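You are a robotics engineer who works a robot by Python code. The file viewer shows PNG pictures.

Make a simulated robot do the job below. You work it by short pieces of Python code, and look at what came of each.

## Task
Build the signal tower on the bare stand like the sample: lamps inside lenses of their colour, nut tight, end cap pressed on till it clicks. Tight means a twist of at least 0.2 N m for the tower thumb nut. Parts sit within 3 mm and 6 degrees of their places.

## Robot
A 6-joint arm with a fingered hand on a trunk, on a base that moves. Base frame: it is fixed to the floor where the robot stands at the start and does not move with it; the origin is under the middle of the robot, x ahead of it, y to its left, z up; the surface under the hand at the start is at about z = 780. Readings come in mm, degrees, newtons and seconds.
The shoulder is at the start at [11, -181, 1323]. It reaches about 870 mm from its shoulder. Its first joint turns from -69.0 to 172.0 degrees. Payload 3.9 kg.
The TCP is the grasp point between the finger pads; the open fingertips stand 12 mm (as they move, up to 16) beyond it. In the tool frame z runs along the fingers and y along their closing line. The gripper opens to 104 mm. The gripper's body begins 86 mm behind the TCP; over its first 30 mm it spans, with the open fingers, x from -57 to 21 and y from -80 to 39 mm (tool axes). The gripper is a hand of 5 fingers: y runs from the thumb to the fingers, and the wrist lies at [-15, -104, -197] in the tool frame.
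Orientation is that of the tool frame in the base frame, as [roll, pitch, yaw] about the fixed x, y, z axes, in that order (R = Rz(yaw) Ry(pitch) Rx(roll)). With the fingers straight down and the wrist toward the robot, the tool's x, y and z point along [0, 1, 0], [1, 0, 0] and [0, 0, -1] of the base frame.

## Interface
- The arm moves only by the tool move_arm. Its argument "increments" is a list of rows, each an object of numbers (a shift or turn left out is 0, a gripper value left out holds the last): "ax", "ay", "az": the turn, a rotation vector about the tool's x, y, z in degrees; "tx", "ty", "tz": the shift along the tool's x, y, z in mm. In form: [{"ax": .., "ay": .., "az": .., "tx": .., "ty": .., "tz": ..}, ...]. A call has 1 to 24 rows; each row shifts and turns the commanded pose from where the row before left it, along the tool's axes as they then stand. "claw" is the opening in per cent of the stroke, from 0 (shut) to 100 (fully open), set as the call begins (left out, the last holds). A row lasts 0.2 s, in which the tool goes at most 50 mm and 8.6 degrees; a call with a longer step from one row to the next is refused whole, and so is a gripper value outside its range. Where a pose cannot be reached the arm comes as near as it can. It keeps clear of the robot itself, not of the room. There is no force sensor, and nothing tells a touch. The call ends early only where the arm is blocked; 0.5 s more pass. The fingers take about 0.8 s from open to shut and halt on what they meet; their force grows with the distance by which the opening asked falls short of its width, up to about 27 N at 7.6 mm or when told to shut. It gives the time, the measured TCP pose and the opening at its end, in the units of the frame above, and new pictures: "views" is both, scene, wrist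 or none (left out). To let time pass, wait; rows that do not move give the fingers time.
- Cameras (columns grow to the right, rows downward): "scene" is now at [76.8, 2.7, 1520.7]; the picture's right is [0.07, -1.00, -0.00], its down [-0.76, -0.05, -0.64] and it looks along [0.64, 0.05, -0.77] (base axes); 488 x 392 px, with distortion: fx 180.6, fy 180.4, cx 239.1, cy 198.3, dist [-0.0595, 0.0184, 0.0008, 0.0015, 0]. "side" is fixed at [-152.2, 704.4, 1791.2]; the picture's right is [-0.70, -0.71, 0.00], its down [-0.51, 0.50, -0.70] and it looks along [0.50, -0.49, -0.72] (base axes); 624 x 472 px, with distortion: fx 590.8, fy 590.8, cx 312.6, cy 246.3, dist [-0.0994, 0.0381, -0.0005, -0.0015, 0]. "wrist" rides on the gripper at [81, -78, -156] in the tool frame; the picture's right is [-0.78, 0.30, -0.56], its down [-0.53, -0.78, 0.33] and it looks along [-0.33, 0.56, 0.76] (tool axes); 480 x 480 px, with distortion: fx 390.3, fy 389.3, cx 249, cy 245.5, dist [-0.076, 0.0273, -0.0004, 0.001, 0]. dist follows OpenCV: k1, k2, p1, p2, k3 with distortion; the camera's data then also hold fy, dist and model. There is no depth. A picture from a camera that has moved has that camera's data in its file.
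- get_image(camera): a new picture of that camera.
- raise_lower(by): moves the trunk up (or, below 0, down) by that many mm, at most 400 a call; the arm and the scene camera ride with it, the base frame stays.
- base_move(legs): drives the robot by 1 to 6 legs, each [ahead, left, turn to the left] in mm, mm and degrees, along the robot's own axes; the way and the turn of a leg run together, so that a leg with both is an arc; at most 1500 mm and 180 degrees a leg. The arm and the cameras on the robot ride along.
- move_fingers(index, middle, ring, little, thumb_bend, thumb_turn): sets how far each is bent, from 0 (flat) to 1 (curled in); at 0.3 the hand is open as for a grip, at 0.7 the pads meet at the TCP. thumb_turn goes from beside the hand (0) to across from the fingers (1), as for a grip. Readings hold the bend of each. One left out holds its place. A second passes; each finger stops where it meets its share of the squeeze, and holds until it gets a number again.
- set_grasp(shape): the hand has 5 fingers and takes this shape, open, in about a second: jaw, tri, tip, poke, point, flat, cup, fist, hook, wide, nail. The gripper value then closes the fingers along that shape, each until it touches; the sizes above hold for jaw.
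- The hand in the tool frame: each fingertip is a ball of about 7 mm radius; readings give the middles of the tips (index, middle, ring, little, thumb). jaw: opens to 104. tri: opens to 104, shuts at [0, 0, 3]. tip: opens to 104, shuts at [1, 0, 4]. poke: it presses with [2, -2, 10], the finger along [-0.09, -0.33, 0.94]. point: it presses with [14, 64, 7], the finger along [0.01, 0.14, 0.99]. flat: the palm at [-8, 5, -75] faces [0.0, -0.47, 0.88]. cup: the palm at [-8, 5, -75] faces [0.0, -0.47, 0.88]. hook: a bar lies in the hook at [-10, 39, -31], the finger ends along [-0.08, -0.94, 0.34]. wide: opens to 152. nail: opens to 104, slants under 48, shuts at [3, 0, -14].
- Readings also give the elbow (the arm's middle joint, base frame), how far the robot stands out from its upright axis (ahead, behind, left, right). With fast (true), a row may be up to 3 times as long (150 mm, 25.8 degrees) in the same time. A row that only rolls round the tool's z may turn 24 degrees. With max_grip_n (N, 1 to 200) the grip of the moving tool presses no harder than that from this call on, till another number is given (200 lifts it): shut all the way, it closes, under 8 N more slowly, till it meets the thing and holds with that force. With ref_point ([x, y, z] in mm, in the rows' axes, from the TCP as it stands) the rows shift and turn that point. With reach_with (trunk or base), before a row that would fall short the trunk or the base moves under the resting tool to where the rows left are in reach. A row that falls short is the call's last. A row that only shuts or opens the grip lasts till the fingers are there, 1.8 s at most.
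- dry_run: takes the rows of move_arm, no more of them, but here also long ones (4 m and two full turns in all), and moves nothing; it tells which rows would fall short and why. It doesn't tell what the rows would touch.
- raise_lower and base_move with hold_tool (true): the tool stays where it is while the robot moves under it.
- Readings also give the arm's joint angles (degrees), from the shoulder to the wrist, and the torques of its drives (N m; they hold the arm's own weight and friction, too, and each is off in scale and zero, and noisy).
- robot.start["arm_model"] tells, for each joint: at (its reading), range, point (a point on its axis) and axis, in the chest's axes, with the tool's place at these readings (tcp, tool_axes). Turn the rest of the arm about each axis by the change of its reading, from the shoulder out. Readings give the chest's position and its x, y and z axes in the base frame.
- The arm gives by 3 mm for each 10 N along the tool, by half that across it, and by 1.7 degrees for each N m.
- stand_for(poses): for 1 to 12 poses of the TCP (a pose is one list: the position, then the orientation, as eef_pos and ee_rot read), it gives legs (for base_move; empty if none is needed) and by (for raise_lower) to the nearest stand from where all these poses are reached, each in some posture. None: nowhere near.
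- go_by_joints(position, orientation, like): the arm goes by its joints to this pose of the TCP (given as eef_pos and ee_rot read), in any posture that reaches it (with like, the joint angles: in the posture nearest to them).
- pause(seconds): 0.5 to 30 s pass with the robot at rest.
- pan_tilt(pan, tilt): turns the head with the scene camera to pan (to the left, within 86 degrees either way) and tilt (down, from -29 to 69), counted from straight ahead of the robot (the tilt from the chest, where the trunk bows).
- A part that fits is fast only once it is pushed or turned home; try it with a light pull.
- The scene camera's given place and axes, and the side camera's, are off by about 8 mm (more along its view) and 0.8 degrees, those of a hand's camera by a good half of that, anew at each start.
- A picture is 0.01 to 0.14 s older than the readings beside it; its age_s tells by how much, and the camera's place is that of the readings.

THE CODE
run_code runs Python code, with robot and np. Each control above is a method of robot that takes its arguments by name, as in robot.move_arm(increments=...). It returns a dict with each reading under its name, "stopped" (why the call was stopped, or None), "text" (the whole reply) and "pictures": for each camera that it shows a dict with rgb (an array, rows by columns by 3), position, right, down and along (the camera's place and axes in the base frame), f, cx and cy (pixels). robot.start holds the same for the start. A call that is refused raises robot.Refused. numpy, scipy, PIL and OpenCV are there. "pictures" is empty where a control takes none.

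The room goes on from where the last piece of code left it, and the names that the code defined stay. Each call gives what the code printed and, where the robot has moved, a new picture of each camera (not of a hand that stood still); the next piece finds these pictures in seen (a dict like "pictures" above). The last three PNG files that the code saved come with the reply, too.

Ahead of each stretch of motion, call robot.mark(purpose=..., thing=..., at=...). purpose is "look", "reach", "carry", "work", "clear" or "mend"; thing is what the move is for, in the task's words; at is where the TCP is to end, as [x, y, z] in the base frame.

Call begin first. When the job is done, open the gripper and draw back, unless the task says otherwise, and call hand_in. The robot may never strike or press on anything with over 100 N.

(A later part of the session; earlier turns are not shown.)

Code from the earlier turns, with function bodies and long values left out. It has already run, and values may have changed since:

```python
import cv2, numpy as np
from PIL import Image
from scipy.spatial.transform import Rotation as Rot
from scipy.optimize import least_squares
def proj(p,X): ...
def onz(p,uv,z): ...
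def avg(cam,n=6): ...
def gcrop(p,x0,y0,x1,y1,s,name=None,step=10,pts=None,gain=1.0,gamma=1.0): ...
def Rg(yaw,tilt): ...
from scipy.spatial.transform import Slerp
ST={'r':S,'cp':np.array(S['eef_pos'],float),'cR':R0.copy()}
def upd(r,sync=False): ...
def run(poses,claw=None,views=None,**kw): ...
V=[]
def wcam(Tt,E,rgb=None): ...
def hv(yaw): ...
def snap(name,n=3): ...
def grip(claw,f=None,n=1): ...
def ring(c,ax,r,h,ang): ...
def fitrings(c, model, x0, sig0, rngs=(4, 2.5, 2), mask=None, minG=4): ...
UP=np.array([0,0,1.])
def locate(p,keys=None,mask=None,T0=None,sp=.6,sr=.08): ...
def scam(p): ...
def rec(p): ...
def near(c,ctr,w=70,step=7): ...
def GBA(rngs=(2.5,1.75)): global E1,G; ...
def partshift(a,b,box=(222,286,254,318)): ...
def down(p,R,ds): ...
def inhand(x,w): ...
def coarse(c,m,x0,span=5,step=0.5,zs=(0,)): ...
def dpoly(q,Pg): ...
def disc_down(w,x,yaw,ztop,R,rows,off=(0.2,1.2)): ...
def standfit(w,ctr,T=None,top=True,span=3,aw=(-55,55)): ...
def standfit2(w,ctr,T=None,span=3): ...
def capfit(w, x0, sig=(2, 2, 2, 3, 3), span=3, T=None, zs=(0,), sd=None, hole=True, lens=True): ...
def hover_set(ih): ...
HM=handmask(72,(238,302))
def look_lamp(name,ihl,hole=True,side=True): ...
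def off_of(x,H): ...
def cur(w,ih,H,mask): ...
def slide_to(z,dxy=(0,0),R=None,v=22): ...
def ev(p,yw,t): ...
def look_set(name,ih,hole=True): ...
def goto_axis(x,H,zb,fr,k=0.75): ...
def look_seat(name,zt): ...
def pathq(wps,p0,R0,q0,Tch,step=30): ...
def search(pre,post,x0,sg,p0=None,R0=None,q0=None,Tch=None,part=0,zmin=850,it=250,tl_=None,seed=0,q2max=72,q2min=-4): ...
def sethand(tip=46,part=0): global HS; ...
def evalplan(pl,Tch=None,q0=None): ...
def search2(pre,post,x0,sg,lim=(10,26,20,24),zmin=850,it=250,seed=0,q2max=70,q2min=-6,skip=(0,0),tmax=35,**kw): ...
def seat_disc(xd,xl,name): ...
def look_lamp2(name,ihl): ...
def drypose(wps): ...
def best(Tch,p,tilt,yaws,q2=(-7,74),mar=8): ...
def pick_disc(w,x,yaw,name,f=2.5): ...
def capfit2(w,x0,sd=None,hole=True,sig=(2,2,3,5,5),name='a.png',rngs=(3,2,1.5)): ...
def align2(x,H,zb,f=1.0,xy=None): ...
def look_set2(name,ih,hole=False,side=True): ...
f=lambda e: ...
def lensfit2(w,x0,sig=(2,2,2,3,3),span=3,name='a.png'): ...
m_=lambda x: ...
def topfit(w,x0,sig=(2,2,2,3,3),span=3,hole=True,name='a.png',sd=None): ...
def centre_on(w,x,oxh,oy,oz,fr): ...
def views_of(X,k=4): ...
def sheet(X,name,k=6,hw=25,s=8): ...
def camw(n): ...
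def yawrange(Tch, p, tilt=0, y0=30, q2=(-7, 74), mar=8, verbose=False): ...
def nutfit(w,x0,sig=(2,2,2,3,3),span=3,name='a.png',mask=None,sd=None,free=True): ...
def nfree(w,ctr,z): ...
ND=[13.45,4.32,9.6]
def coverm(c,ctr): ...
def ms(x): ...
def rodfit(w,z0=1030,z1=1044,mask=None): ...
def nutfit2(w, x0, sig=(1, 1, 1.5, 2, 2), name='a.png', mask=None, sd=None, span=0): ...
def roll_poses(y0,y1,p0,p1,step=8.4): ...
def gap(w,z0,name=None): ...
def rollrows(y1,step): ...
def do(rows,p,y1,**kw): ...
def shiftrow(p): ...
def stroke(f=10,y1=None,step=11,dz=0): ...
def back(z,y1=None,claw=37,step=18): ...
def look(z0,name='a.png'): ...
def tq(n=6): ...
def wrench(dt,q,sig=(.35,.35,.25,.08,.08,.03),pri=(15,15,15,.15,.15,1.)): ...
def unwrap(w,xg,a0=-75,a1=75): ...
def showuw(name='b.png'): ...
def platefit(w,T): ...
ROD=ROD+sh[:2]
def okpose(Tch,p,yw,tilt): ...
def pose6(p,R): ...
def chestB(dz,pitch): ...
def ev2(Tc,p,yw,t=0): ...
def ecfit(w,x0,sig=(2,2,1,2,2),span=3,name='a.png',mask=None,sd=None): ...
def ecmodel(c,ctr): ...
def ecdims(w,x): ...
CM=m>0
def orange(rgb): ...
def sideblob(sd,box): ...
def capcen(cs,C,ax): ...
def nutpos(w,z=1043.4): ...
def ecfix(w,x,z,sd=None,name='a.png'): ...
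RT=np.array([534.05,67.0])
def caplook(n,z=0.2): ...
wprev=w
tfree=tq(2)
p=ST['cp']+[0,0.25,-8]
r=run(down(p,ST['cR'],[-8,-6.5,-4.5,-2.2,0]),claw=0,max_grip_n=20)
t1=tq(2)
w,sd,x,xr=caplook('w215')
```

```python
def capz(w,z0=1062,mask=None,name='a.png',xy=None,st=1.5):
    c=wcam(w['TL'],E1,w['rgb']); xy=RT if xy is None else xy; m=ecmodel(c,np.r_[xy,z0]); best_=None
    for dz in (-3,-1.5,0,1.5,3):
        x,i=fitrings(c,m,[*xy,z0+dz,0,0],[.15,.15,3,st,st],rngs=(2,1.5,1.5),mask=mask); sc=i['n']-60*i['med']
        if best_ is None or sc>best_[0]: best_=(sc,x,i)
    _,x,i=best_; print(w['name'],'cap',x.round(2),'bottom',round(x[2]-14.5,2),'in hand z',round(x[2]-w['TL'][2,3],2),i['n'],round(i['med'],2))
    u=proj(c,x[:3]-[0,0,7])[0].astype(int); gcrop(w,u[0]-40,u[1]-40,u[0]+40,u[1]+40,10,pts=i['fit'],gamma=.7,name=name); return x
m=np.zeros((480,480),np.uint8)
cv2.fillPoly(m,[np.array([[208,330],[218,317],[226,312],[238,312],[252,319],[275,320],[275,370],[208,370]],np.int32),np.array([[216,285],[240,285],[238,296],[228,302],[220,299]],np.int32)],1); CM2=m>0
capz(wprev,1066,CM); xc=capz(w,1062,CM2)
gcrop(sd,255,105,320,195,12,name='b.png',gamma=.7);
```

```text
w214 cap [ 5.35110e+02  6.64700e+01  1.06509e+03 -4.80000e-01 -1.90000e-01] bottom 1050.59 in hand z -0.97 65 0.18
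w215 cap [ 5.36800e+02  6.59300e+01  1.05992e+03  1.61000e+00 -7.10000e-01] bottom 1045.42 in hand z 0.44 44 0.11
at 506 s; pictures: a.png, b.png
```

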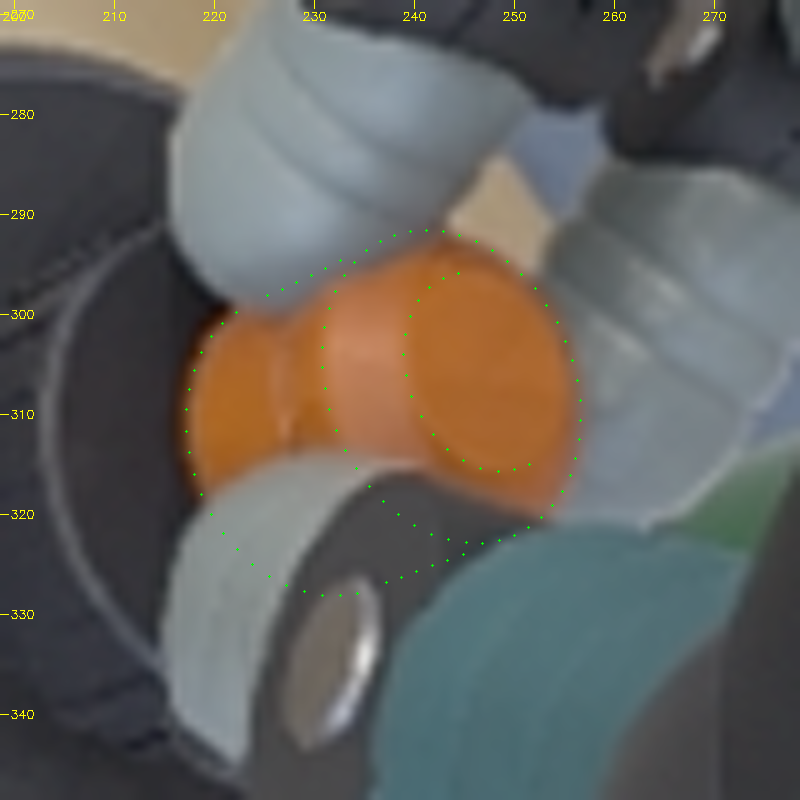

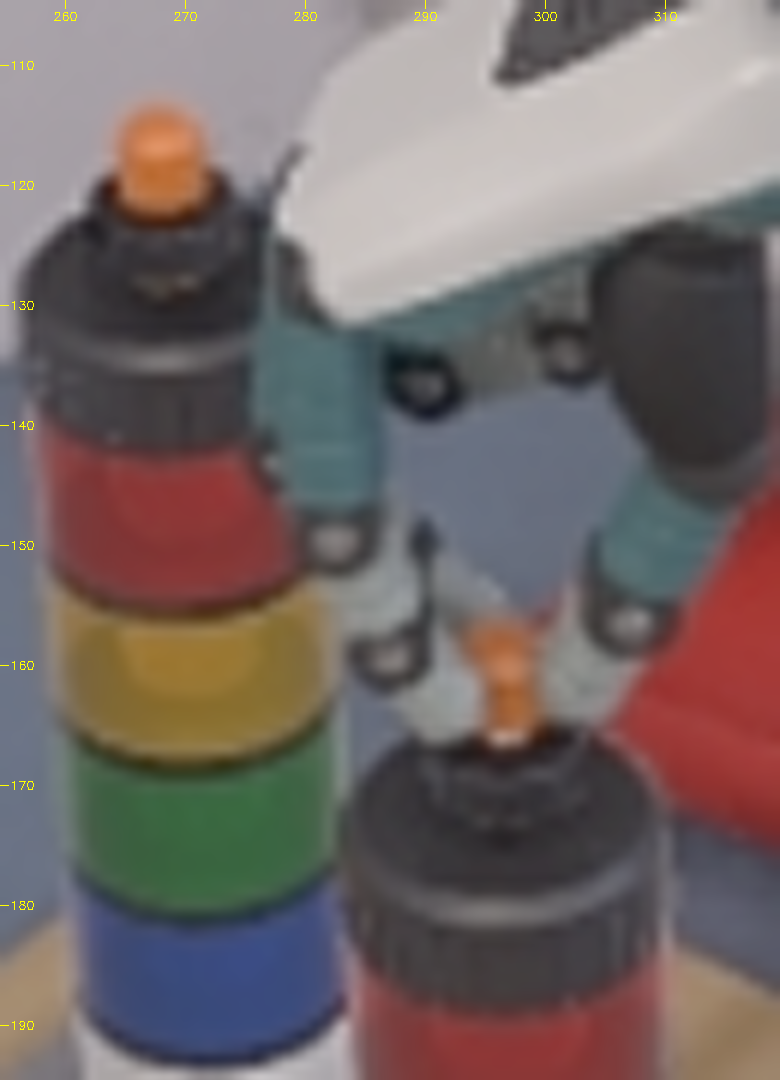

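```python
wprev=w; sdprev=sd
p=ST['cp']+[0,0.3,-6]
r=run(down(p,ST['cR'],[-4,-2,0])); print(r['fingertips']); t1=tq(2); wrench(t1-tfree,r['joint angles'])
w=snap('w216'); sd=avg('side',8); locate(w,mask=HM); rec(w); partshift(wprev,w,box=(218,294,256,316))
Image.fromarray(np.hstack([gcrop(wprev,190,265,280,355,6,gamma=.7),gcrop(w,190,265,280,355,6,gamma=.7),gcrop(sd,279,145,315,181,15,gamma=.7)])).save('a.png')
```

```text
t 506.8 stop None pos [533.5, 69.7, 1058.5] ytr (35.94, -0.7, 2.9) err [0.3 1.5 8.5] w 6.3 q [9.3, 63.1, 0.0, 99.9, 72.7, -64.4, -13.3] ch [-72.8, 387.5, 1341.8]
[[7.3, 7.8, 4.2], [-9.7, 5.7, 3.3], [-24.6, -4.3, -65.0], [-37.3, -5.7, -70.6], [1.4, -12.3, 2.4]]
tq [ 4.96 11.83  0.06  1.38 -0.18 -0.57 -0.03] sd [0.73 0.55 0.03 0.22 0.22 0.09 0.12]
wrench by hand (tool axes) [ 0.82 -0.75  7.59  0.03  0.12 -0.13] sd [0.63 0.91 0.77 0.14 0.13 0.08] res [-0.64  0.33  0.3  -0.03  0.04  0.  ]
locate [-1.45 -0.02  0.64 -0.11  0.05 -0.11] n 118 med 0.06 sd [0.32 0.24 0.24] -> [ 534.7    66.87 1056.05]
bias [ 533.2   68.2 1050. ] [ 1.51 -1.28  6.02] rot [-0.01 -0.13  0.03] [5.7, 12.38, 0.03, 1.17, -0.4, -0.48, -0.14]
shift px [ 0.6  -0.94] 0.791
at 508 s; pictures: scene, wrist, side, a.png
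```

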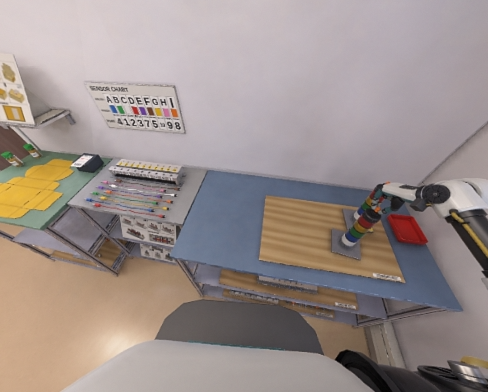

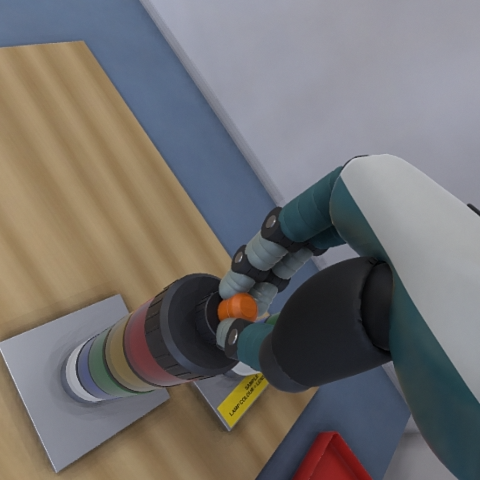

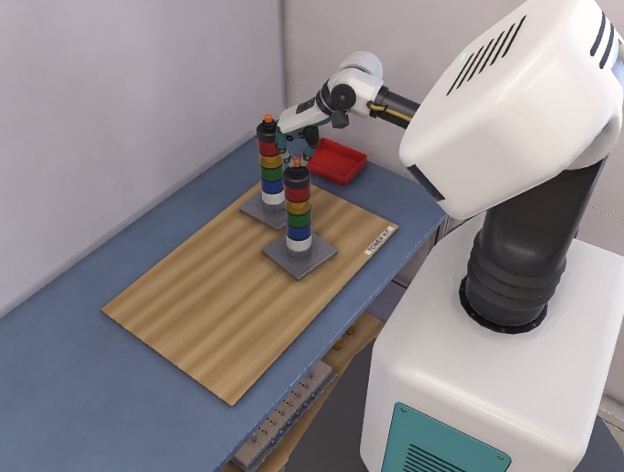

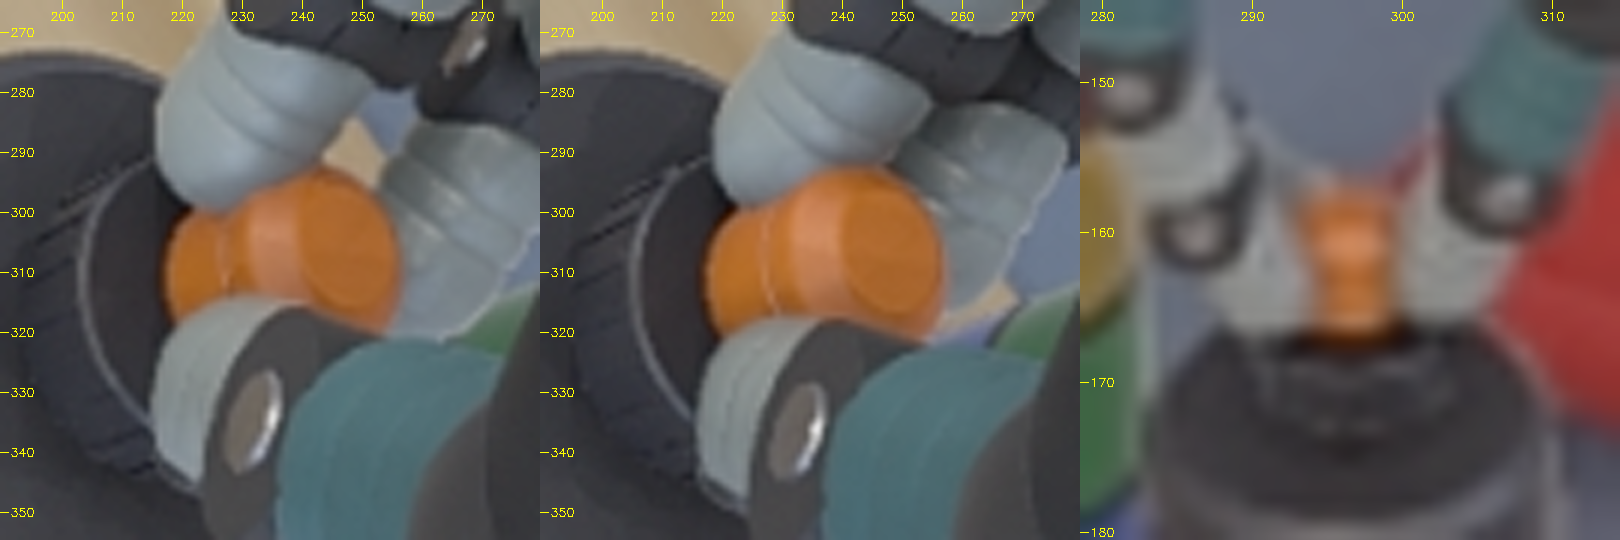

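```python
def capnut(w,xy,zn=1043.4,h0=16.5,mask=None,name=None,nutarc=95,T=None):
    c=wcam(w['TL'] if T is None else T,E1,w['rgb']); ctr=np.r_[xy,zn]; An=near(c,ctr,nutarc,4); mc=ecmodel(c,ctr+[0,0,h0])
    def m(x): return [ring(np.r_[x[:2],x[5]],UP,ND[0]-.1,0,An)]+mc(np.r_[x[:2]+x[3:5],x[5]+x[2],0,0])
    best_=None
    for dh in (-1.5,0,1.5,3):
        x0=coarse(c,lambda v:m(np.r_[v[:2],h0+dh,0,0,zn]),np.r_[xy,0],span=1.5)
        f=lambda v:m(np.r_[v[:3],0,0,zn])
        x,i=fitrings(c,f,[*x0[:2],h0+dh],[1,1,3],rngs=(2,1.5,1.5),mask=mask); sc=i['n']-60*i['med']
        if best_ is None or sc>best_[0]: best_=(sc,x,i)
    _,x,i=best_; print(w['name'],'cap top over nut top %.2f'%x[2],'gap %.2f'%(x[2]-14.5),x[:2].round(2),i['n'],round(i['med'],2))
    u=proj(c,np.r_[x[:2],zn+6])[0].astype(int); im=gcrop(w,max(u[0]-36,0),max(u[1]-36,0),max(u[0]-36,0)+72,max(u[1]-36,0)+72,8,pts=i['fit'],gamma=.6); return x,im
byname={p['name']:p for p in V}; ims=[]
for n,mk in (('w214',CM),('w215',CM2),('w216',CM2)): ims.append(capnut(byname[n],RT,h0={'w214':22,'w215':19,'w216':17}[n],mask=mk)[1])
ims2=[]
for n in ('w172','w180','w195'):
    p_=byname[n]; xs,im=capnut(p_,np.array([690.3,5.1]),zn=1043.8,mask=None,nutarc=120); ims2.append(cv2.resize(im,(576,576)))
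Image.fromarray(np.vstack([np.hstack(ims),np.hstack(ims2)])).save('a.png')
```

```text
w214 cap top over nut top 21.46 gap 6.96 [535.32  66.45] 94 0.19
w215 cap top over nut top 17.66 gap 3.16 [535.68  66.07] 64 0.14
w216 cap top over nut top 17.64 gap 3.14 [534.19  66.78] 65 0.2
w172 cap top over nut top 15.39 gap 0.89 [692.25   4.92] 138 0.16
w180 cap top over nut top 15.48 gap 0.98 [690.71   3.07] 136 0.15
w195 cap top over nut top 15.47 gap 0.97 [690.66   2.56] 135 0.17
at 508 s; pictures: a.png
```

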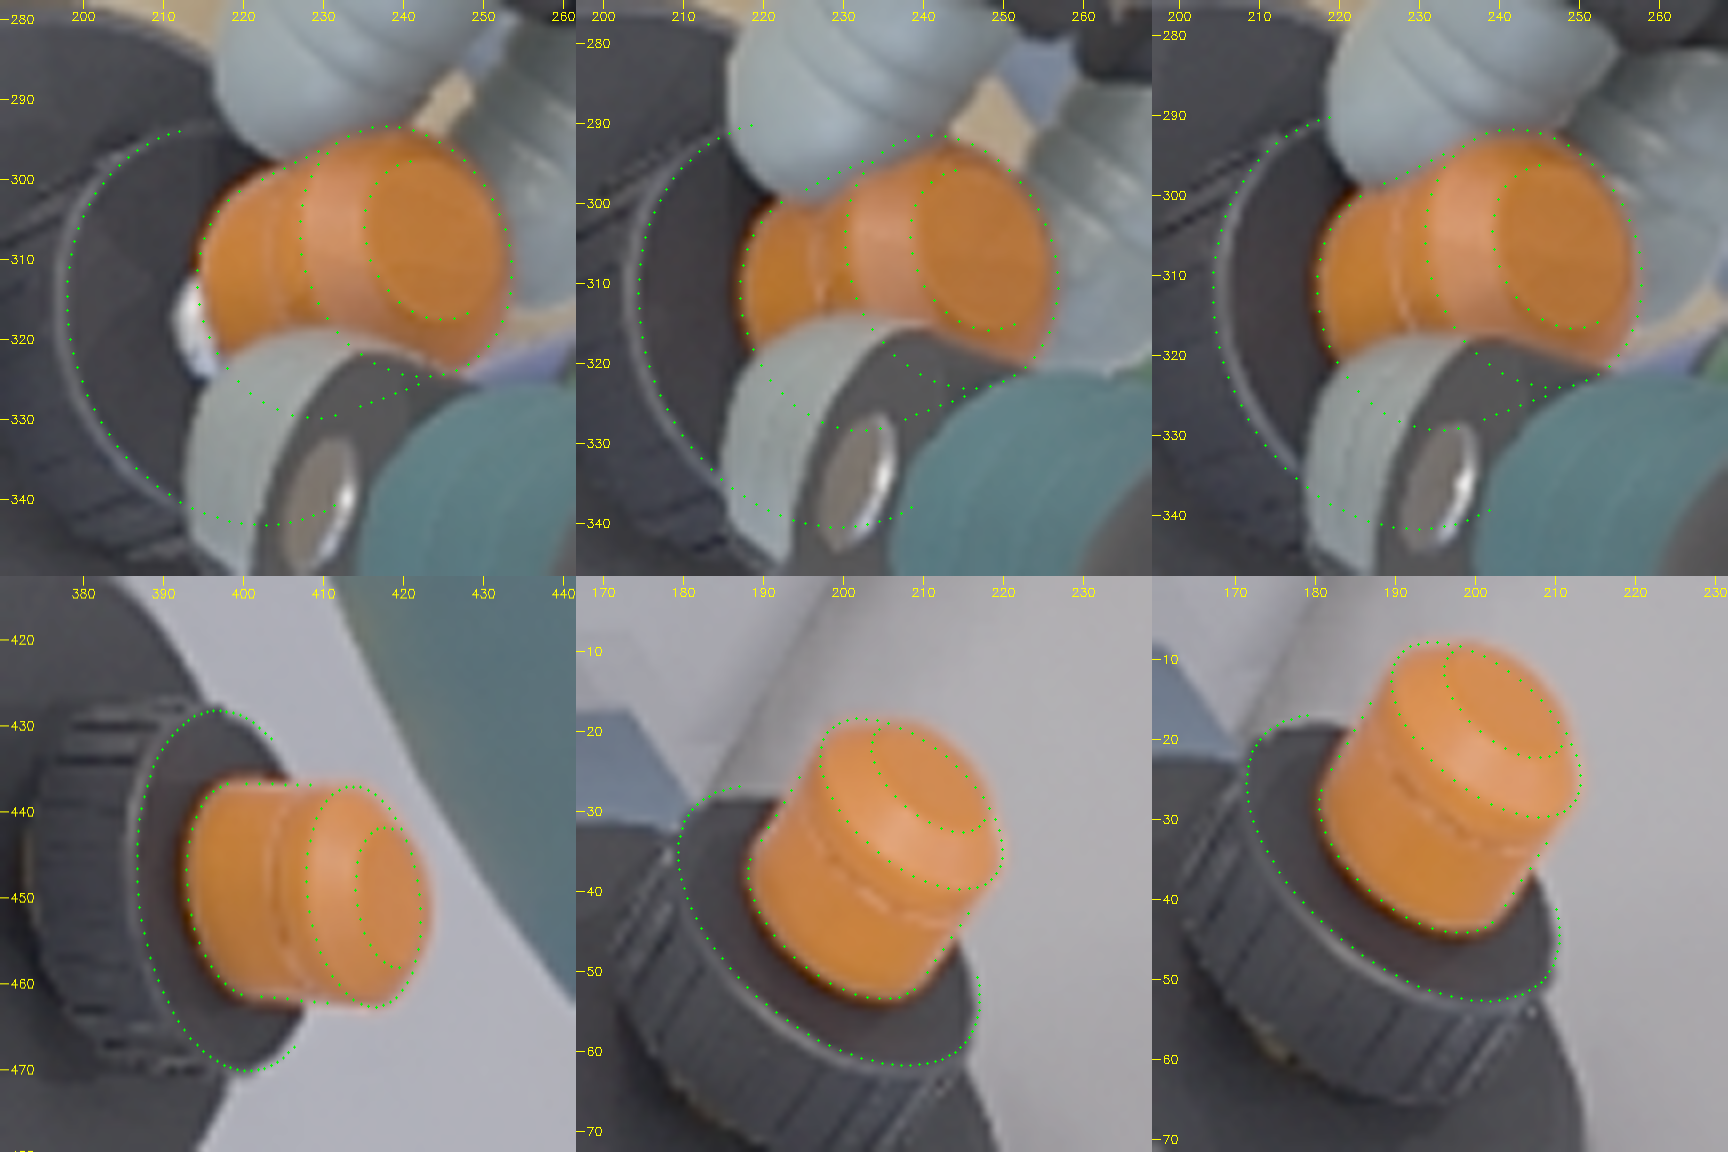

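```python
def gapprof(w,xy,zn=1043.4,arc=25,verbose=True):
    c=wcam(w['TL'],E1,w['rgb']); ctr=np.r_[xy,zn]; A=near(c,ctr,arc,2.5); f=w['rgb'].astype(np.float32); G=f.mean(2); O=f[...,0]-f[...,2]
    def samp(I,r,h):
        u=proj(c,ring(ctr,UP,r,h,A)).astype(np.float32); return cv2.remap(I,u[None,:,0],u[None,:,1],cv2.INTER_CUBIC).mean()
    rs=np.arange(11.5,15.5,.05); g=np.array([samp(G,r,0) for r in rs]); k=g.argmax(); base=max(g[0],g[-1]); ww=np.clip(g-(base+g[k])/2,0,None); rb=(ww*rs).sum()/ww.sum()
    # move the axis so that the bevel line lies at 13.25
    d=c['position'][:2]-xy; d/=np.linalg.norm(d); ctr=np.r_[xy+d*(rb-13.25),zn]
    hs=np.arange(-3,12,.05); o=np.array([samp(O,7.88,h) for h in hs]); lev=(o[:10].mean()+o[-40:].mean())/2; h=hs[np.argmax(o>lev)]
    el=np.degrees(np.arctan2(c['position'][2]-zn,np.linalg.norm(c['position'][:2]-xy)))
    print(w['name'],'bevel r %.2f'%rb,'gap %.2f'%h,'elev %.0f'%el); return h
for n,xy in (('w214',[535.3,66.45]),('w215',[535.2,66.2]),('w216',[534.2,66.8])): gapprof(byname[n],np.array(xy))
for n,xy in (('w172',[692,4.9]),('w180',[690.7,3.1]),('w195',[690.7,2.6]),('w198',[690.7,2.6])): gapprof(byname[n],np.array(xy),zn=1043.8)
```

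```text
w214 bevel r 13.92 gap 8.50 elev 55
w215 bevel r 13.39 gap 4.25 elev 54
w216 bevel r 12.77 gap 2.75 elev 54
w172 bevel r 14.03 gap 1.75 elev 36
w180 bevel r 14.26 gap 1.85 elev 35
w195 bevel r 14.32 gap 1.75 elev 34
w198 bevel r 14.35 gap 1.80 elev 34
at 508 s; pictures: none, as the robot has not moved
```

```python
p=ST['cp'].copy(); R=Rg(36,0); xh,yh=hv(36)
pt=np.r_[RT,1081]-2*xh+2*yh
Rm=Slerp([0,1],Rot.from_matrix([ST['cR'],R]))([0,0,.3,.8,1]).as_matrix()
pl=[(p+[0,-.3,4],Rm[0]),(p+[0,-.3,9],Rm[1]),(p+[0,-.3,18],Rm[2]),(np.r_[(p[:2]+pt[:2])/2,1077],Rm[3]),(pt,Rm[4])]
r=run(pl,claw=32)
w=snap('w217'); sd=avg('side',8); locate(w,mask=HM); xq,im=capnut(w,RT,h0=17.5,mask=None,nutarc=110); gapprof(w,xq[:2])
r=robot.set_grasp(shape='poke'); upd(r); print(r['fingertips'],r['bend'])
w2=snap('w218'); sd2=avg('side',8)
Image.fromarray(np.hstack([im,gcrop(w2,150,230,310,390,4,gamma=.7)[:576,:576],gcrop(sd2,272,130,320,178,12,gamma=.7)])).save('a.png')
```

```text
t 509.3 stop None pos [536.2, 67.5, 1082.3] ytr (35.9, 0.0, 0.0) err [-0.6  0.9  1.3] w 33.9 q [16.5, 60.8, 0.0, 99.0, 71.1, -74.6, -12.5] ch [-70.6, 386.2, 1342.3]
locate [-1.82  0.    0.41 -0.08  0.08 -0.04] n 119 med 0.06 sd [0.39 0.27 0.26] -> [ 537.68   66.18 1082.69]
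w217 cap top over nut top 15.51 gap 1.01 [535.46  66.51] 134 0.23
w217 bevel r 13.96 gap 2.40 elev 60
t 510.9 stop None pos [536.0, 67.5, 1082.2] ytr (35.9, 0.0, 0.0) err [-0.8  0.9  1.2] w 0.1 q [16.4, 60.8, 0.0, 99.0, 71.1, -74.5, -12.4] ch [-70.7, 386.3, 1342.3]
[[2.4, 0.0, 2.9], [-9.2, -3.2, -41.2], [-25.5, -6.8, -51.8], [-38.2, -9.1, -54.5], [13.6, 2.2, -37.0]] [0.71, 0.9, 0.93, 0.92, 1.0, 0.88]
at 511 s; pictures: scene, wrist, side, a.png
```

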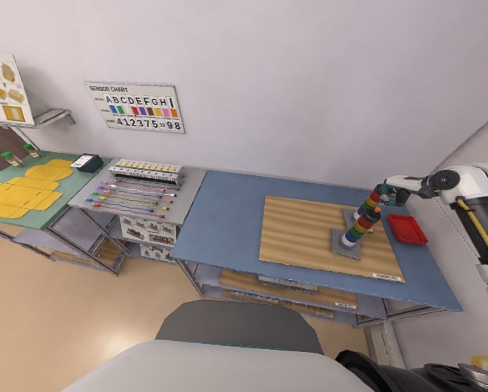

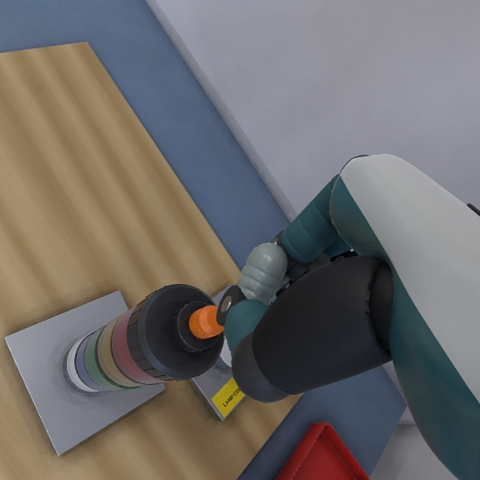

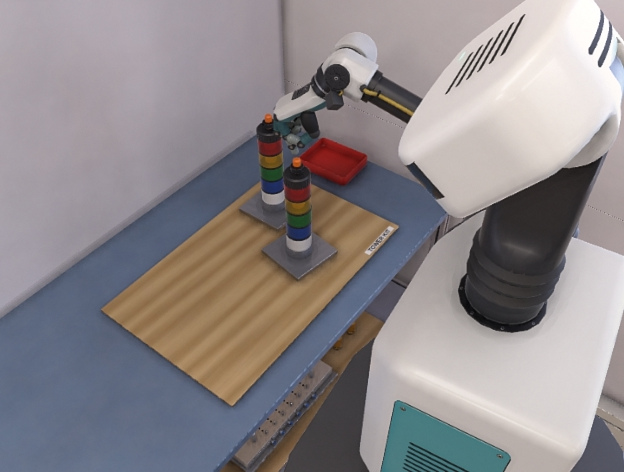

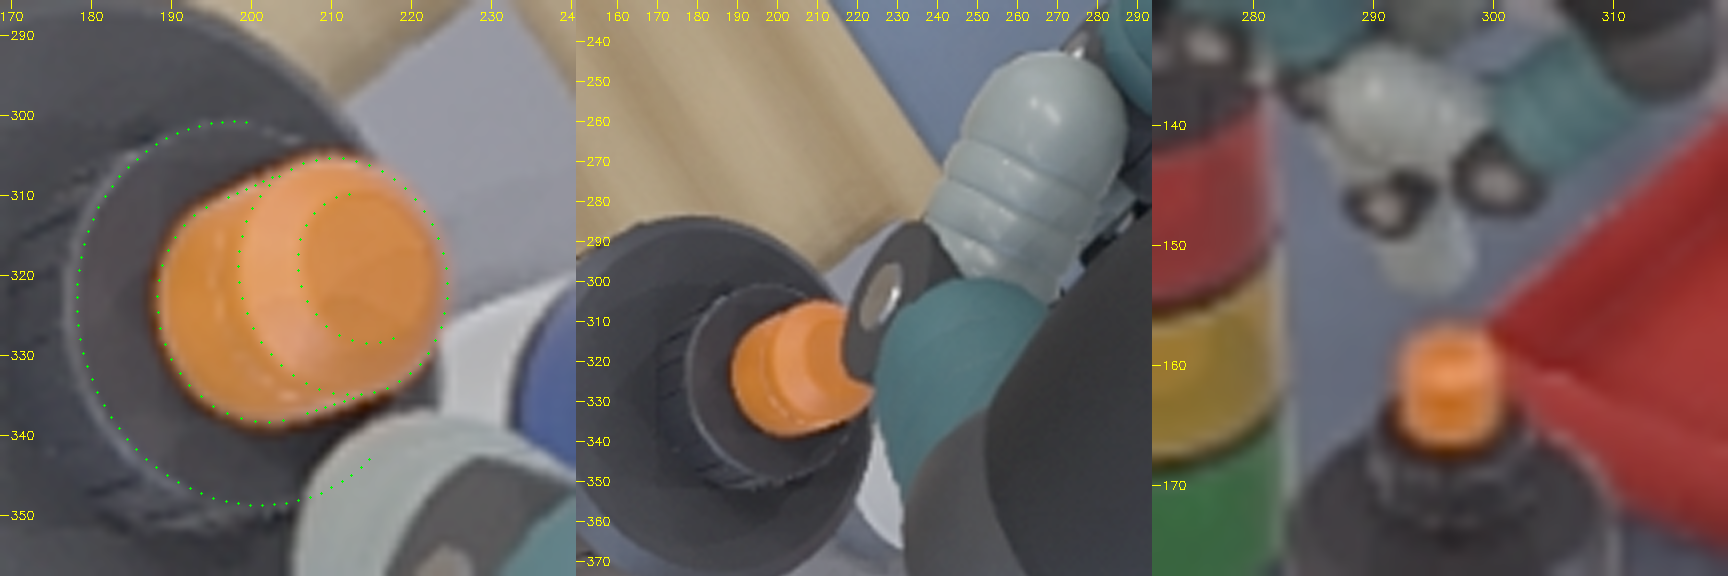

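```python
tfree=tq(2); wb=w2
p=ST['cp']+[-1.9,-1.3,0]
r=run([(np.r_[p[:2],z],R) for z in (1076,1071,1067,1063.5,1060.5,1058)]); print(r['fingertips'][0]); t1=tq(2); wrench(t1-tfree,r['joint angles'])
w=snap('w219'); sd=avg('side',8); locate(w,mask=HM); rec(w)
Image.fromarray(np.hstack([gcrop(w,150,230,310,390,4,gamma=.7)[:576,:576],gcrop(sd,272,130,320,178,12,gamma=.7)])).save('a.png')
```

```text
tq [ 9.67 13.49 -0.17  3.04 -0.55  0.6  -0.  ] sd [0.07 0.01 0.24 0.01 0.02 0.02 0.  ]
t 513.5 stop None pos [537.0, 66.8, 1071.5] ytr (35.9, -0.3, 0.9) err [ 2.1  1.5 13.5] w 0.1 q [14.8, 60.5, 0.0, 98.1, 71.0, -71.9, -13.8] ch [-74.7, 389.0, 1342.3]
[2.3, -2.3, 2.1]
tq [-0.32  9.46 -0.43 -0.84 -0.49 -1.86 -0.24] sd [0.59 0.04 0.11 0.03 0.01 0.02 0.01]
wrench by hand (tool axes) [ 0.18 -3.72 18.34 -0.02 -0.11  0.04] sd [0.64 0.86 0.7  0.14 0.13 0.08] res [ 0.54 -0.24 -0.27  0.02 -0.03 -0.  ]
locate [-1.14 -0.    0.36 -0.02  0.03 -0.12] n 119 med 0.06 sd [0.3  0.21 0.24] -> [ 537.15   65.35 1070.75]
bias [ 534.9   65.3 1058. ] [ 2.21  0.1  12.75] rot [ 0.34 -0.85  0.01] [0.27, 9.49, -0.53, -0.81, -0.5, -1.89, -0.25]
at 515 s; pictures: scene, wrist, side, a.png
```

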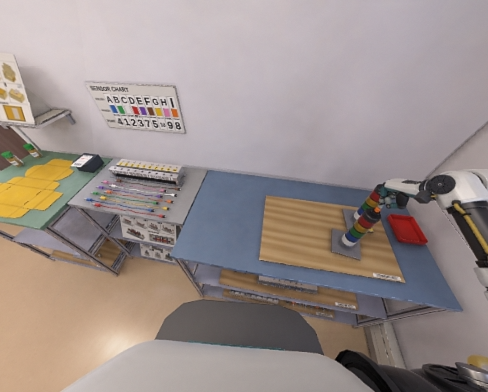

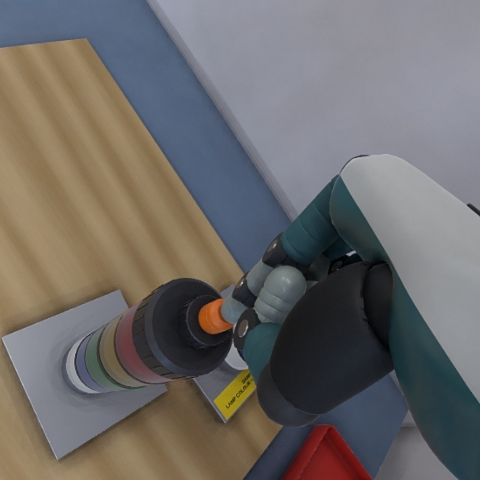

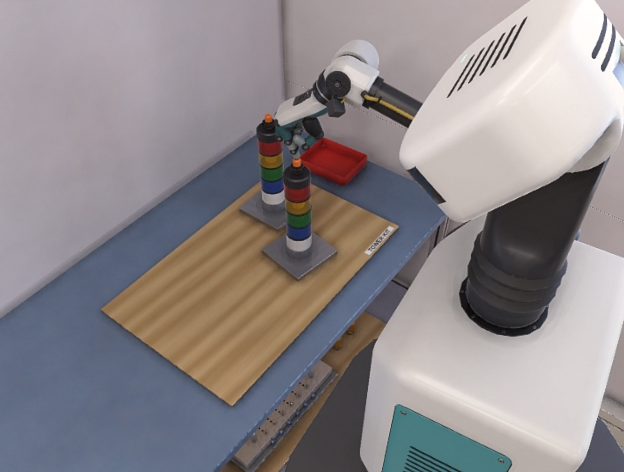

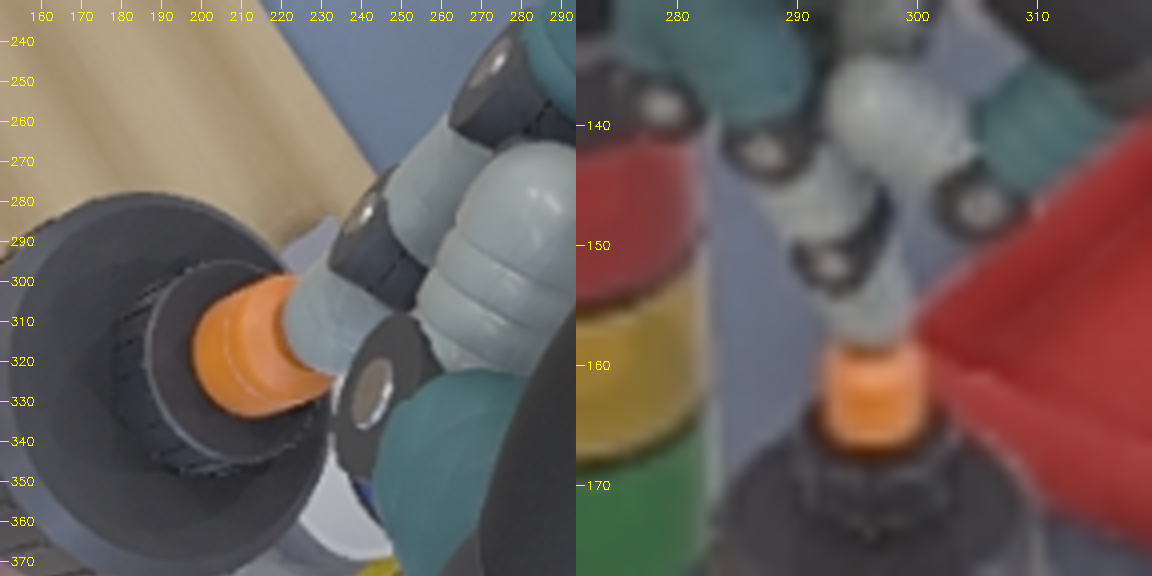

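```python
m=np.zeros((480,480),np.uint8); cv2.fillPoly(m,[np.array([[218,312],[222,298],[232,288],[300,288],[300,370],[228,370],[232,328],[222,322]],np.int32)],1); CM3=m>0
xq,im=capnut(w,RT,h0=16,mask=CM3,nutarc=110); gapprof(w,xq[:2]); gapprof(wb,np.array([535.4,66.5])) if 'TL' in wb else None
for s_ in (sd2,sd):
    f=s_['rgb'][158:172,295:298].astype(float).mean(1); print((f[:,0]-f[:,2]).round())
Image.fromarray(im).save('a.png')
```

```text
w219 cap top over nut top 17.95 gap 3.45 [534.13  66.74] 116 0.18
w219 bevel r 12.72 gap 2.45 elev 58
[119. 148. 157. 157. 155. 154. 151. 140. 106.  56.  19.   5.   0.  -1.]
[ 36.  79. 121. 144. 153. 152. 151. 140. 106.  57.  20.   5.   1.  -1.]
at 515 s; pictures: a.png
```

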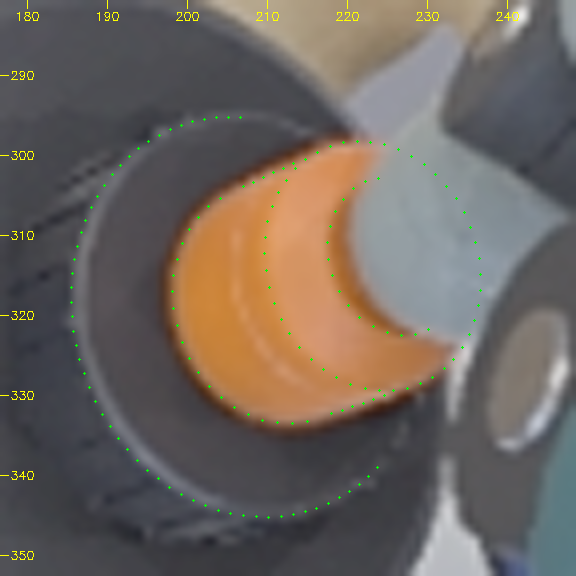

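```python
def gapfit(w,xy,zn,arc=100,mask=None,top=True):
    c=wcam(w['TL'],E1,w['rgb']); f=w['rgb'].astype(np.float32); G=cv2.GaussianBlur(f.mean(2),(0,0),.5); O=f[...,0]-f[...,2]; ctr=np.r_[xy,zn]
    def samp(I,u): u=u.astype(np.float32); return cv2.remap(I,u[None,:,0],u[None,:,1],cv2.INTER_CUBIC)[0]
    Pb=[]
    for a in near(c,ctr,arc,4):
        rs=np.arange(11.8,15,.05); u=proj(c,np.vstack([ring(ctr,UP,r,0,[a]) for r in rs]))
        if u.min()<1 or u.max()>478: continue
        g=samp(G,u); k=g.argmax()
        if 5<k<len(rs)-6 and g[k]-max(g[0],g[-1])>4 and g[k]<140 and np.abs(samp(O,u)).max()<45: Pb.append(u[k])
    Pb=np.array(Pb); X=onz(c,Pb,zn)[:,:2]
    s=least_squares(lambda v:np.linalg.norm(X-v[:2],axis=1)-v[2],[*xy,13.2],loss='cauchy',f_scale=.15); cx=s.x[:2]
    # cap: lower rim and flanks from the colour edge
    C=np.r_[cx,zn+1.8]; Ls=[ring(C,UP,7.88,0,near(c,C,80,6))]; U=[];N=[]
    for L in Ls:
        u=proj(c,L); t=np.gradient(u,axis=0); t/=np.linalg.norm(t,axis=1,keepdims=True); n=np.c_[t[:,1],-t[:,0]]; n*=np.sign(((u-proj(c,C))*n).sum(1))[:,None]
        for ui,ni in zip(u,n):
            ds=np.arange(-4,4,.05); o=samp(O,ui+ds[:,None]*ni); lev=(o[:10].mean()+o[-10:].mean())/2
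            if o[:10].mean()-o[-10:].mean()>70: U.append(ui+ds[np.argmax(o<lev)]*ni)
    U=np.array(U)
    s2=least_squares(lambda v:np.r_[np.linalg.norm(onz(c,U,zn+v[0])[:,:2]-cx-v[2]*tt,axis=1)-v[1]],[1.8,7.9,0],loss='cauchy',f_scale=.15) if (tt:=np.cross(UP,ctr-c['position'])[:2]/np.linalg.norm(np.cross(UP,ctr-c['position'])[:2])) is not None else None
    print(w['name'],'bevel',s.x.round(2),len(Pb),'gap,r,lat',s2.x.round(2),len(U))
byname={p['name']:p for p in V}
for n in ('w217','w219'): gapfit(byname[n],np.array([534.7,66.6]),1043.4)
for n,xy in (('w172',[691.5,4.9]),('w180',[690.5,3.9]),('w195',[690.4,3.4]),('w198',[690.4,3.4]),('w189',[690.4,3.4])): gapfit(byname[n],np.array(xy),1043.8)
# side camera: same elevation for both towers
cs=scam(sd2); f=sd2['rgb'].astype(np.float32)
for nm,xy in (('own',ROD),('sample',np.array([690.4,4.6]))):
    ctr=np.r_[xy,0]; d=cs['position'][:2]-xy; d/=np.linalg.norm(d); out=[]
    def col(I,r,zs):
        t=np.array([-d[1],d[0]]); v=0
        for k in (-2,0,2):
            u=proj(cs,np.array([np.r_[xy+d*np.sqrt(r*r-k*k)+k*t,z] for z in zs])).astype(np.float32); v=v+cv2.remap(I,u[None,:,0],u[None,:,1],cv2.INTER_CUBIC)[0]
        return v/3
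    zs=np.arange(1036,1054,.05); o=col(f[...,0]-f[...,2],7.88,zs); zc=zs[np.argmax(o>(o[:10].mean()+o[-10:].mean())/2)]
    zs=np.arange(1018,1034,.05); g=col(f.mean(2),26.5,zs); ww=np.clip(g-(g.max()+max(g[0],g[-1]))/2,0,None); zk=(ww*zs).sum()/ww.sum()
    print(nm,'cap lower edge %.2f'%zc,'cover chamfer %.2f'%zk,'diff %.2f'%(zc-zk))
```

```text
w217 bevel [534.73  66.6   13.26] 44 gap,r,lat [2.57 7.96 0.05] 27
w219 bevel [534.6   66.69  13.18] 51 gap,r,lat [ 2.54  7.86 -0.01] 27
w172 bevel [691.63   4.95  13.63] 35 gap,r,lat [1.37 7.71 0.13] 27
w180 bevel [690.65   3.33  14.  ] 33 gap,r,lat [ 1.19  7.72 -0.16] 27
w195 bevel [690.09   3.27  13.43] 35 gap,r,lat [ 1.57  7.7  -0.04] 27
w198 bevel [690.68   3.4   13.74] 33 gap,r,lat [ 1.35  7.73 -0.05] 27
w189 bevel [690.16   3.61  13.33] 32 gap,r,lat [ 1.66  7.74 -0.13] 27
own cap lower edge 1046.70 cover chamfer 1026.40 diff 20.30
sample cap lower edge 1046.75 cover chamfer 1027.18 diff 19.57
at 515 s; pictures: none, as the robot has not moved
```

```python
p=ST['cp'].copy()
pl=[(np.r_[p[:2],z],R) for z in (1055.5,1053.5,1053.5,1058,1065,1073)]+[(np.r_[RT+[-.3,.5],1080],R),(np.r_[RT+[-.5,.8],1082],R)]
r=run(pl); r=robot.set_grasp(shape='tri'); upd(r); print(r['fingertips'])
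w=snap('w220'); sd=avg('side',8); locate(w,mask=HM); rec(w); gapfit(w,np.array([534.6,66.7]),1043.4)
f=sd['rgb'][155:172,295:298].astype(float).mean(1); print((f[:,0]-f[:,2]).round())
Image.fromarray(np.hstack([gcrop(w,150,230,310,390,4,gamma=.7)[:576,:576],gcrop(sd,272,130,320,178,12,gamma=.7)])).save('a.png')
```

```text
t 516.6 stop None pos [533.5, 68.2, 1083.3] ytr (35.8, -0.1, 0.1) err [-0.   0.4  1.3] w 0.1 q [15.2, 62.1, 0.0, 100.1, 71.9, -73.4, -11.6] ch [-71.1, 387.8, 1342.8]
t 517.5 stop None pos [533.7, 68.3, 1083.3] ytr (35.8, -0.1, 0.1) err [0.2 0.5 1.3] w 94.3 q [15.2, 62.0, 0.0, 100.0, 71.9, -73.5, -11.6] ch [-71.0, 387.9, 1342.9]
[[7.4, 54.3, 4.0], [-8.7, 51.9, 3.3], [-24.7, -6.4, -55.7], [-37.3, -7.5, -62.5], [-0.2, -56.1, 3.6]]
locate [-1.02 -0.41  0.38 -0.05  0.07 -0.18] n 121 med 0.06 sd [0.38 0.26 0.25] -> [ 533.96   67.33 1083.46]
bias [ 533.6   67.8 1082. ] [ 0.41 -0.47  1.46] rot [ 0.04 -0.06 -0.02] [9.84, 14.14, -0.18, 3.13, -0.6, 0.64, 0.0]
w220 bevel [534.56  66.76  13.21] 51 gap,r,lat [ 2.5   7.89 -0.  ] 27
[-14.  12.  60. 110. 142. 155. 158. 156. 153. 150. 139. 105.  56.  19.
   5.   1.   0.]
at 518 s; pictures: scene, wrist, side, a.png
```

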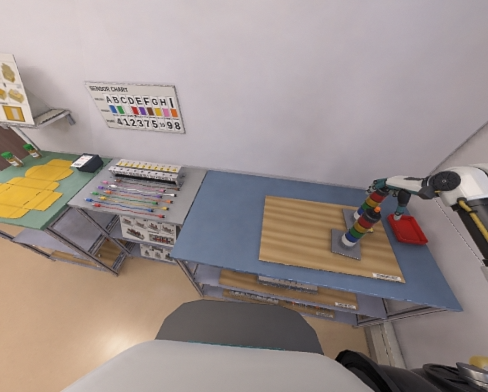

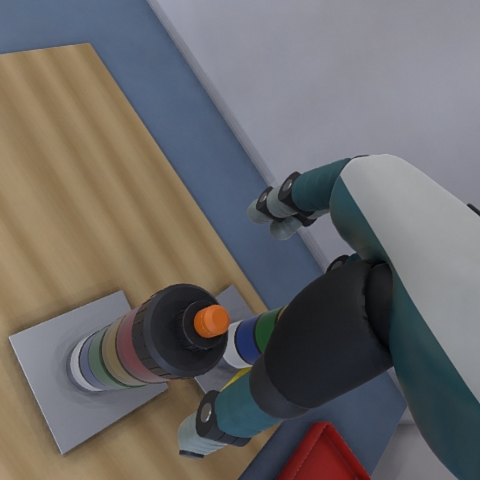

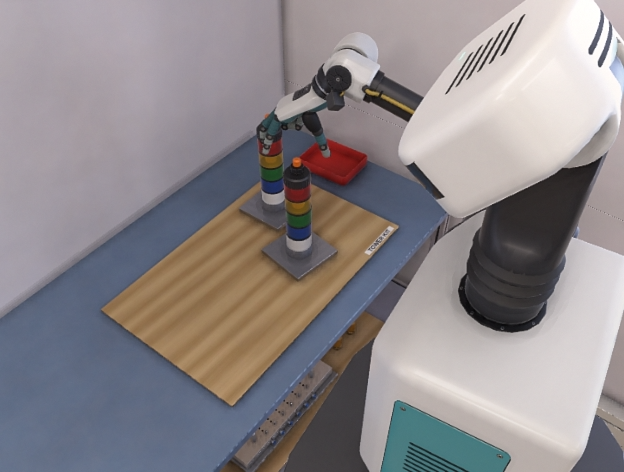

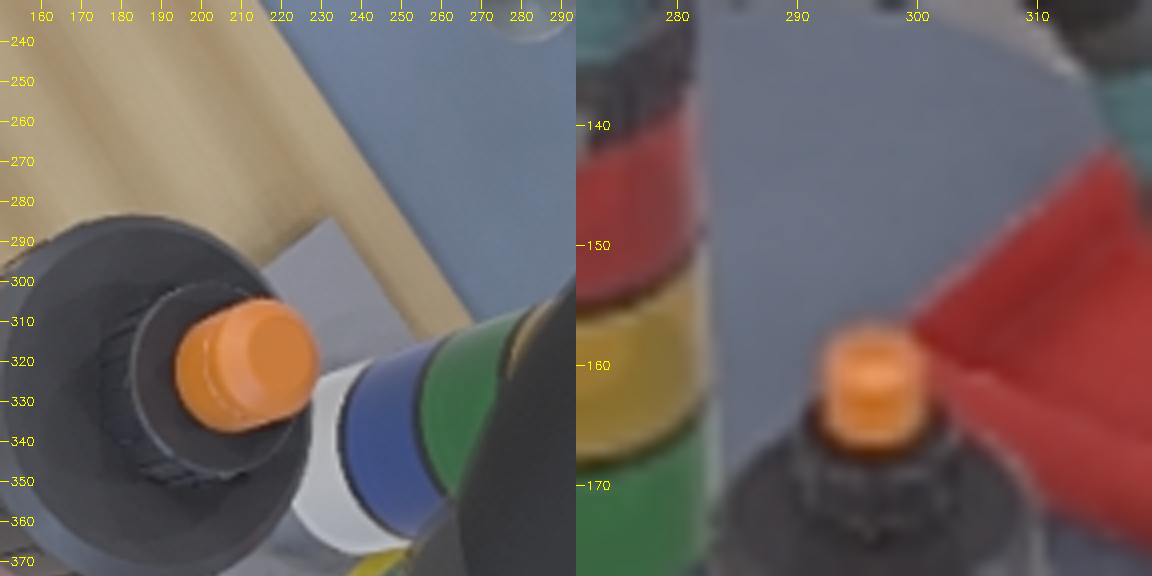

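```python
p=ST['cp'].copy(); p[:2]+=np.array([534.3,66.8])-w['TL'][:2,3]+0.2*xh[:2]
robot.mark(purpose='work',thing='end cap',at=[534.3,66.8,1063])
r=run([(np.r_[p[:2],z],R) for z in (1078,1070,1063,1059,1057.6)],claw=24)
r=grip(0,1.5,n=2); wa=snap('w221'); locate(wa,mask=HM); sda=avg('side',8); ta=tq(2)
r=run([(np.r_[p[:2],z],R) for z in (1059,1060.5,1062)]); print(r['fingertips']); tb=tq(2); wrench(tb-ta,r['joint angles'])
w=snap('w222'); sd=avg('side',8); locate(w,mask=HM)
for w_ in (wa,w): gapprof(w_,np.array([534.6,66.7]),arc=15)
for s_ in (sda,sd):
    f=s_['rgb'][155:172,295:298].astype(float).mean(1); print((f[:,0]-f[:,2]).round())
Image.fromarray(np.hstack([gcrop(wa,190,265,280,355,6,gamma=.7),gcrop(w,190,265,280,355,6,gamma=.7),gcrop(sd,279,145,315,181,15,gamma=.7)])).save('a.png')
```

```text
t 519.6 stop None pos [532.9, 67.9, 1061.8] ytr (35.8, -0.1, 0.1) err [-0.9  0.5  4.2] w 28.4 q [13.4, 60.2, 0.0, 98.9, 70.3, -71.6, -13.2] ch [-71.0, 387.9, 1342.9]
t 521.4 stop None pos [532.8, 67.8, 1061.9] ytr (35.8, -0.1, 0.1) err [-1.   0.4  4.3] w 9.8 q [13.4, 60.2, 0.0, 98.9, 70.3, -71.6, -13.2] ch [-71.0, 388.0, 1342.9]
[0.68, 0.67, 0.96, 0.98, 0.65, 1.0] [[9.9, 9.6, 4.4], [-8.6, 10.2, 4.1], [-24.9, -7.4, -58.2], [-35.7, -8.6, -63.9], [0.2, -15.5, 3.1]]
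locate [-1.14  0.28  1.75 -0.05  0.11 -0.12] n 119 med 0.06 sd [0.39 0.24 0.26] -> [ 534.05   66.5  1059.83]
tq [ 9.24 14.39 -0.29  3.3  -0.6   0.58 -0.  ] sd [0.24 0.24 0.04 0.18 0.03 0.01 0.  ]
t 523.4 stop None pos [532.6, 67.0, 1063.9] ytr (35.8, -0.1, 0.1) err [-1.2 -0.4  1.9] w 9.1 q [13.6, 60.7, 0.0, 99.1, 70.7, -71.7, -12.9] ch [-70.8, 387.9, 1342.9]
[[8.7, 11.6, 4.2], [-8.6, 10.2, 4.1], [-24.9, -7.4, -58.2], [-35.7, -8.6, -63.9], [0.2, -15.5, 3.1]]
tq [ 9.34 14.52 -0.04  3.4  -0.7   0.64 -0.  ] sd [0.27 0.06 0.01 0.04 0.03 0.06 0.  ]
wrench by hand (tool axes) [-0.16  0.08 -0.27  0.01 -0.04  0.03] sd [0.64 0.87 0.71 0.14 0.13 0.08] res [ 0.07  0.03 -0.08  0.01 -0.   -0.  ]
locate [-1.41  0.41  0.3  -0.01  0.11 -0.2 ] n 121 med 0.06 sd [0.39 0.23 0.24] -> [ 534.13   66.03 1063.88]
w221 bevel r 13.29 gap 2.45 elev 57
w222 bevel r 13.14 gap 2.40 elev 57
[-12.  12.  55.  99. 123. 130. 129. 128. 128. 129. 122.  94.  51.  17.
   4.   1.   0.]
[-10.  14.  55.  96. 119. 127. 129. 131. 134. 136. 128.  97.  52.  18.
   4.   1.   0.]
at 524 s; pictures: scene, wrist, side, a.png
```

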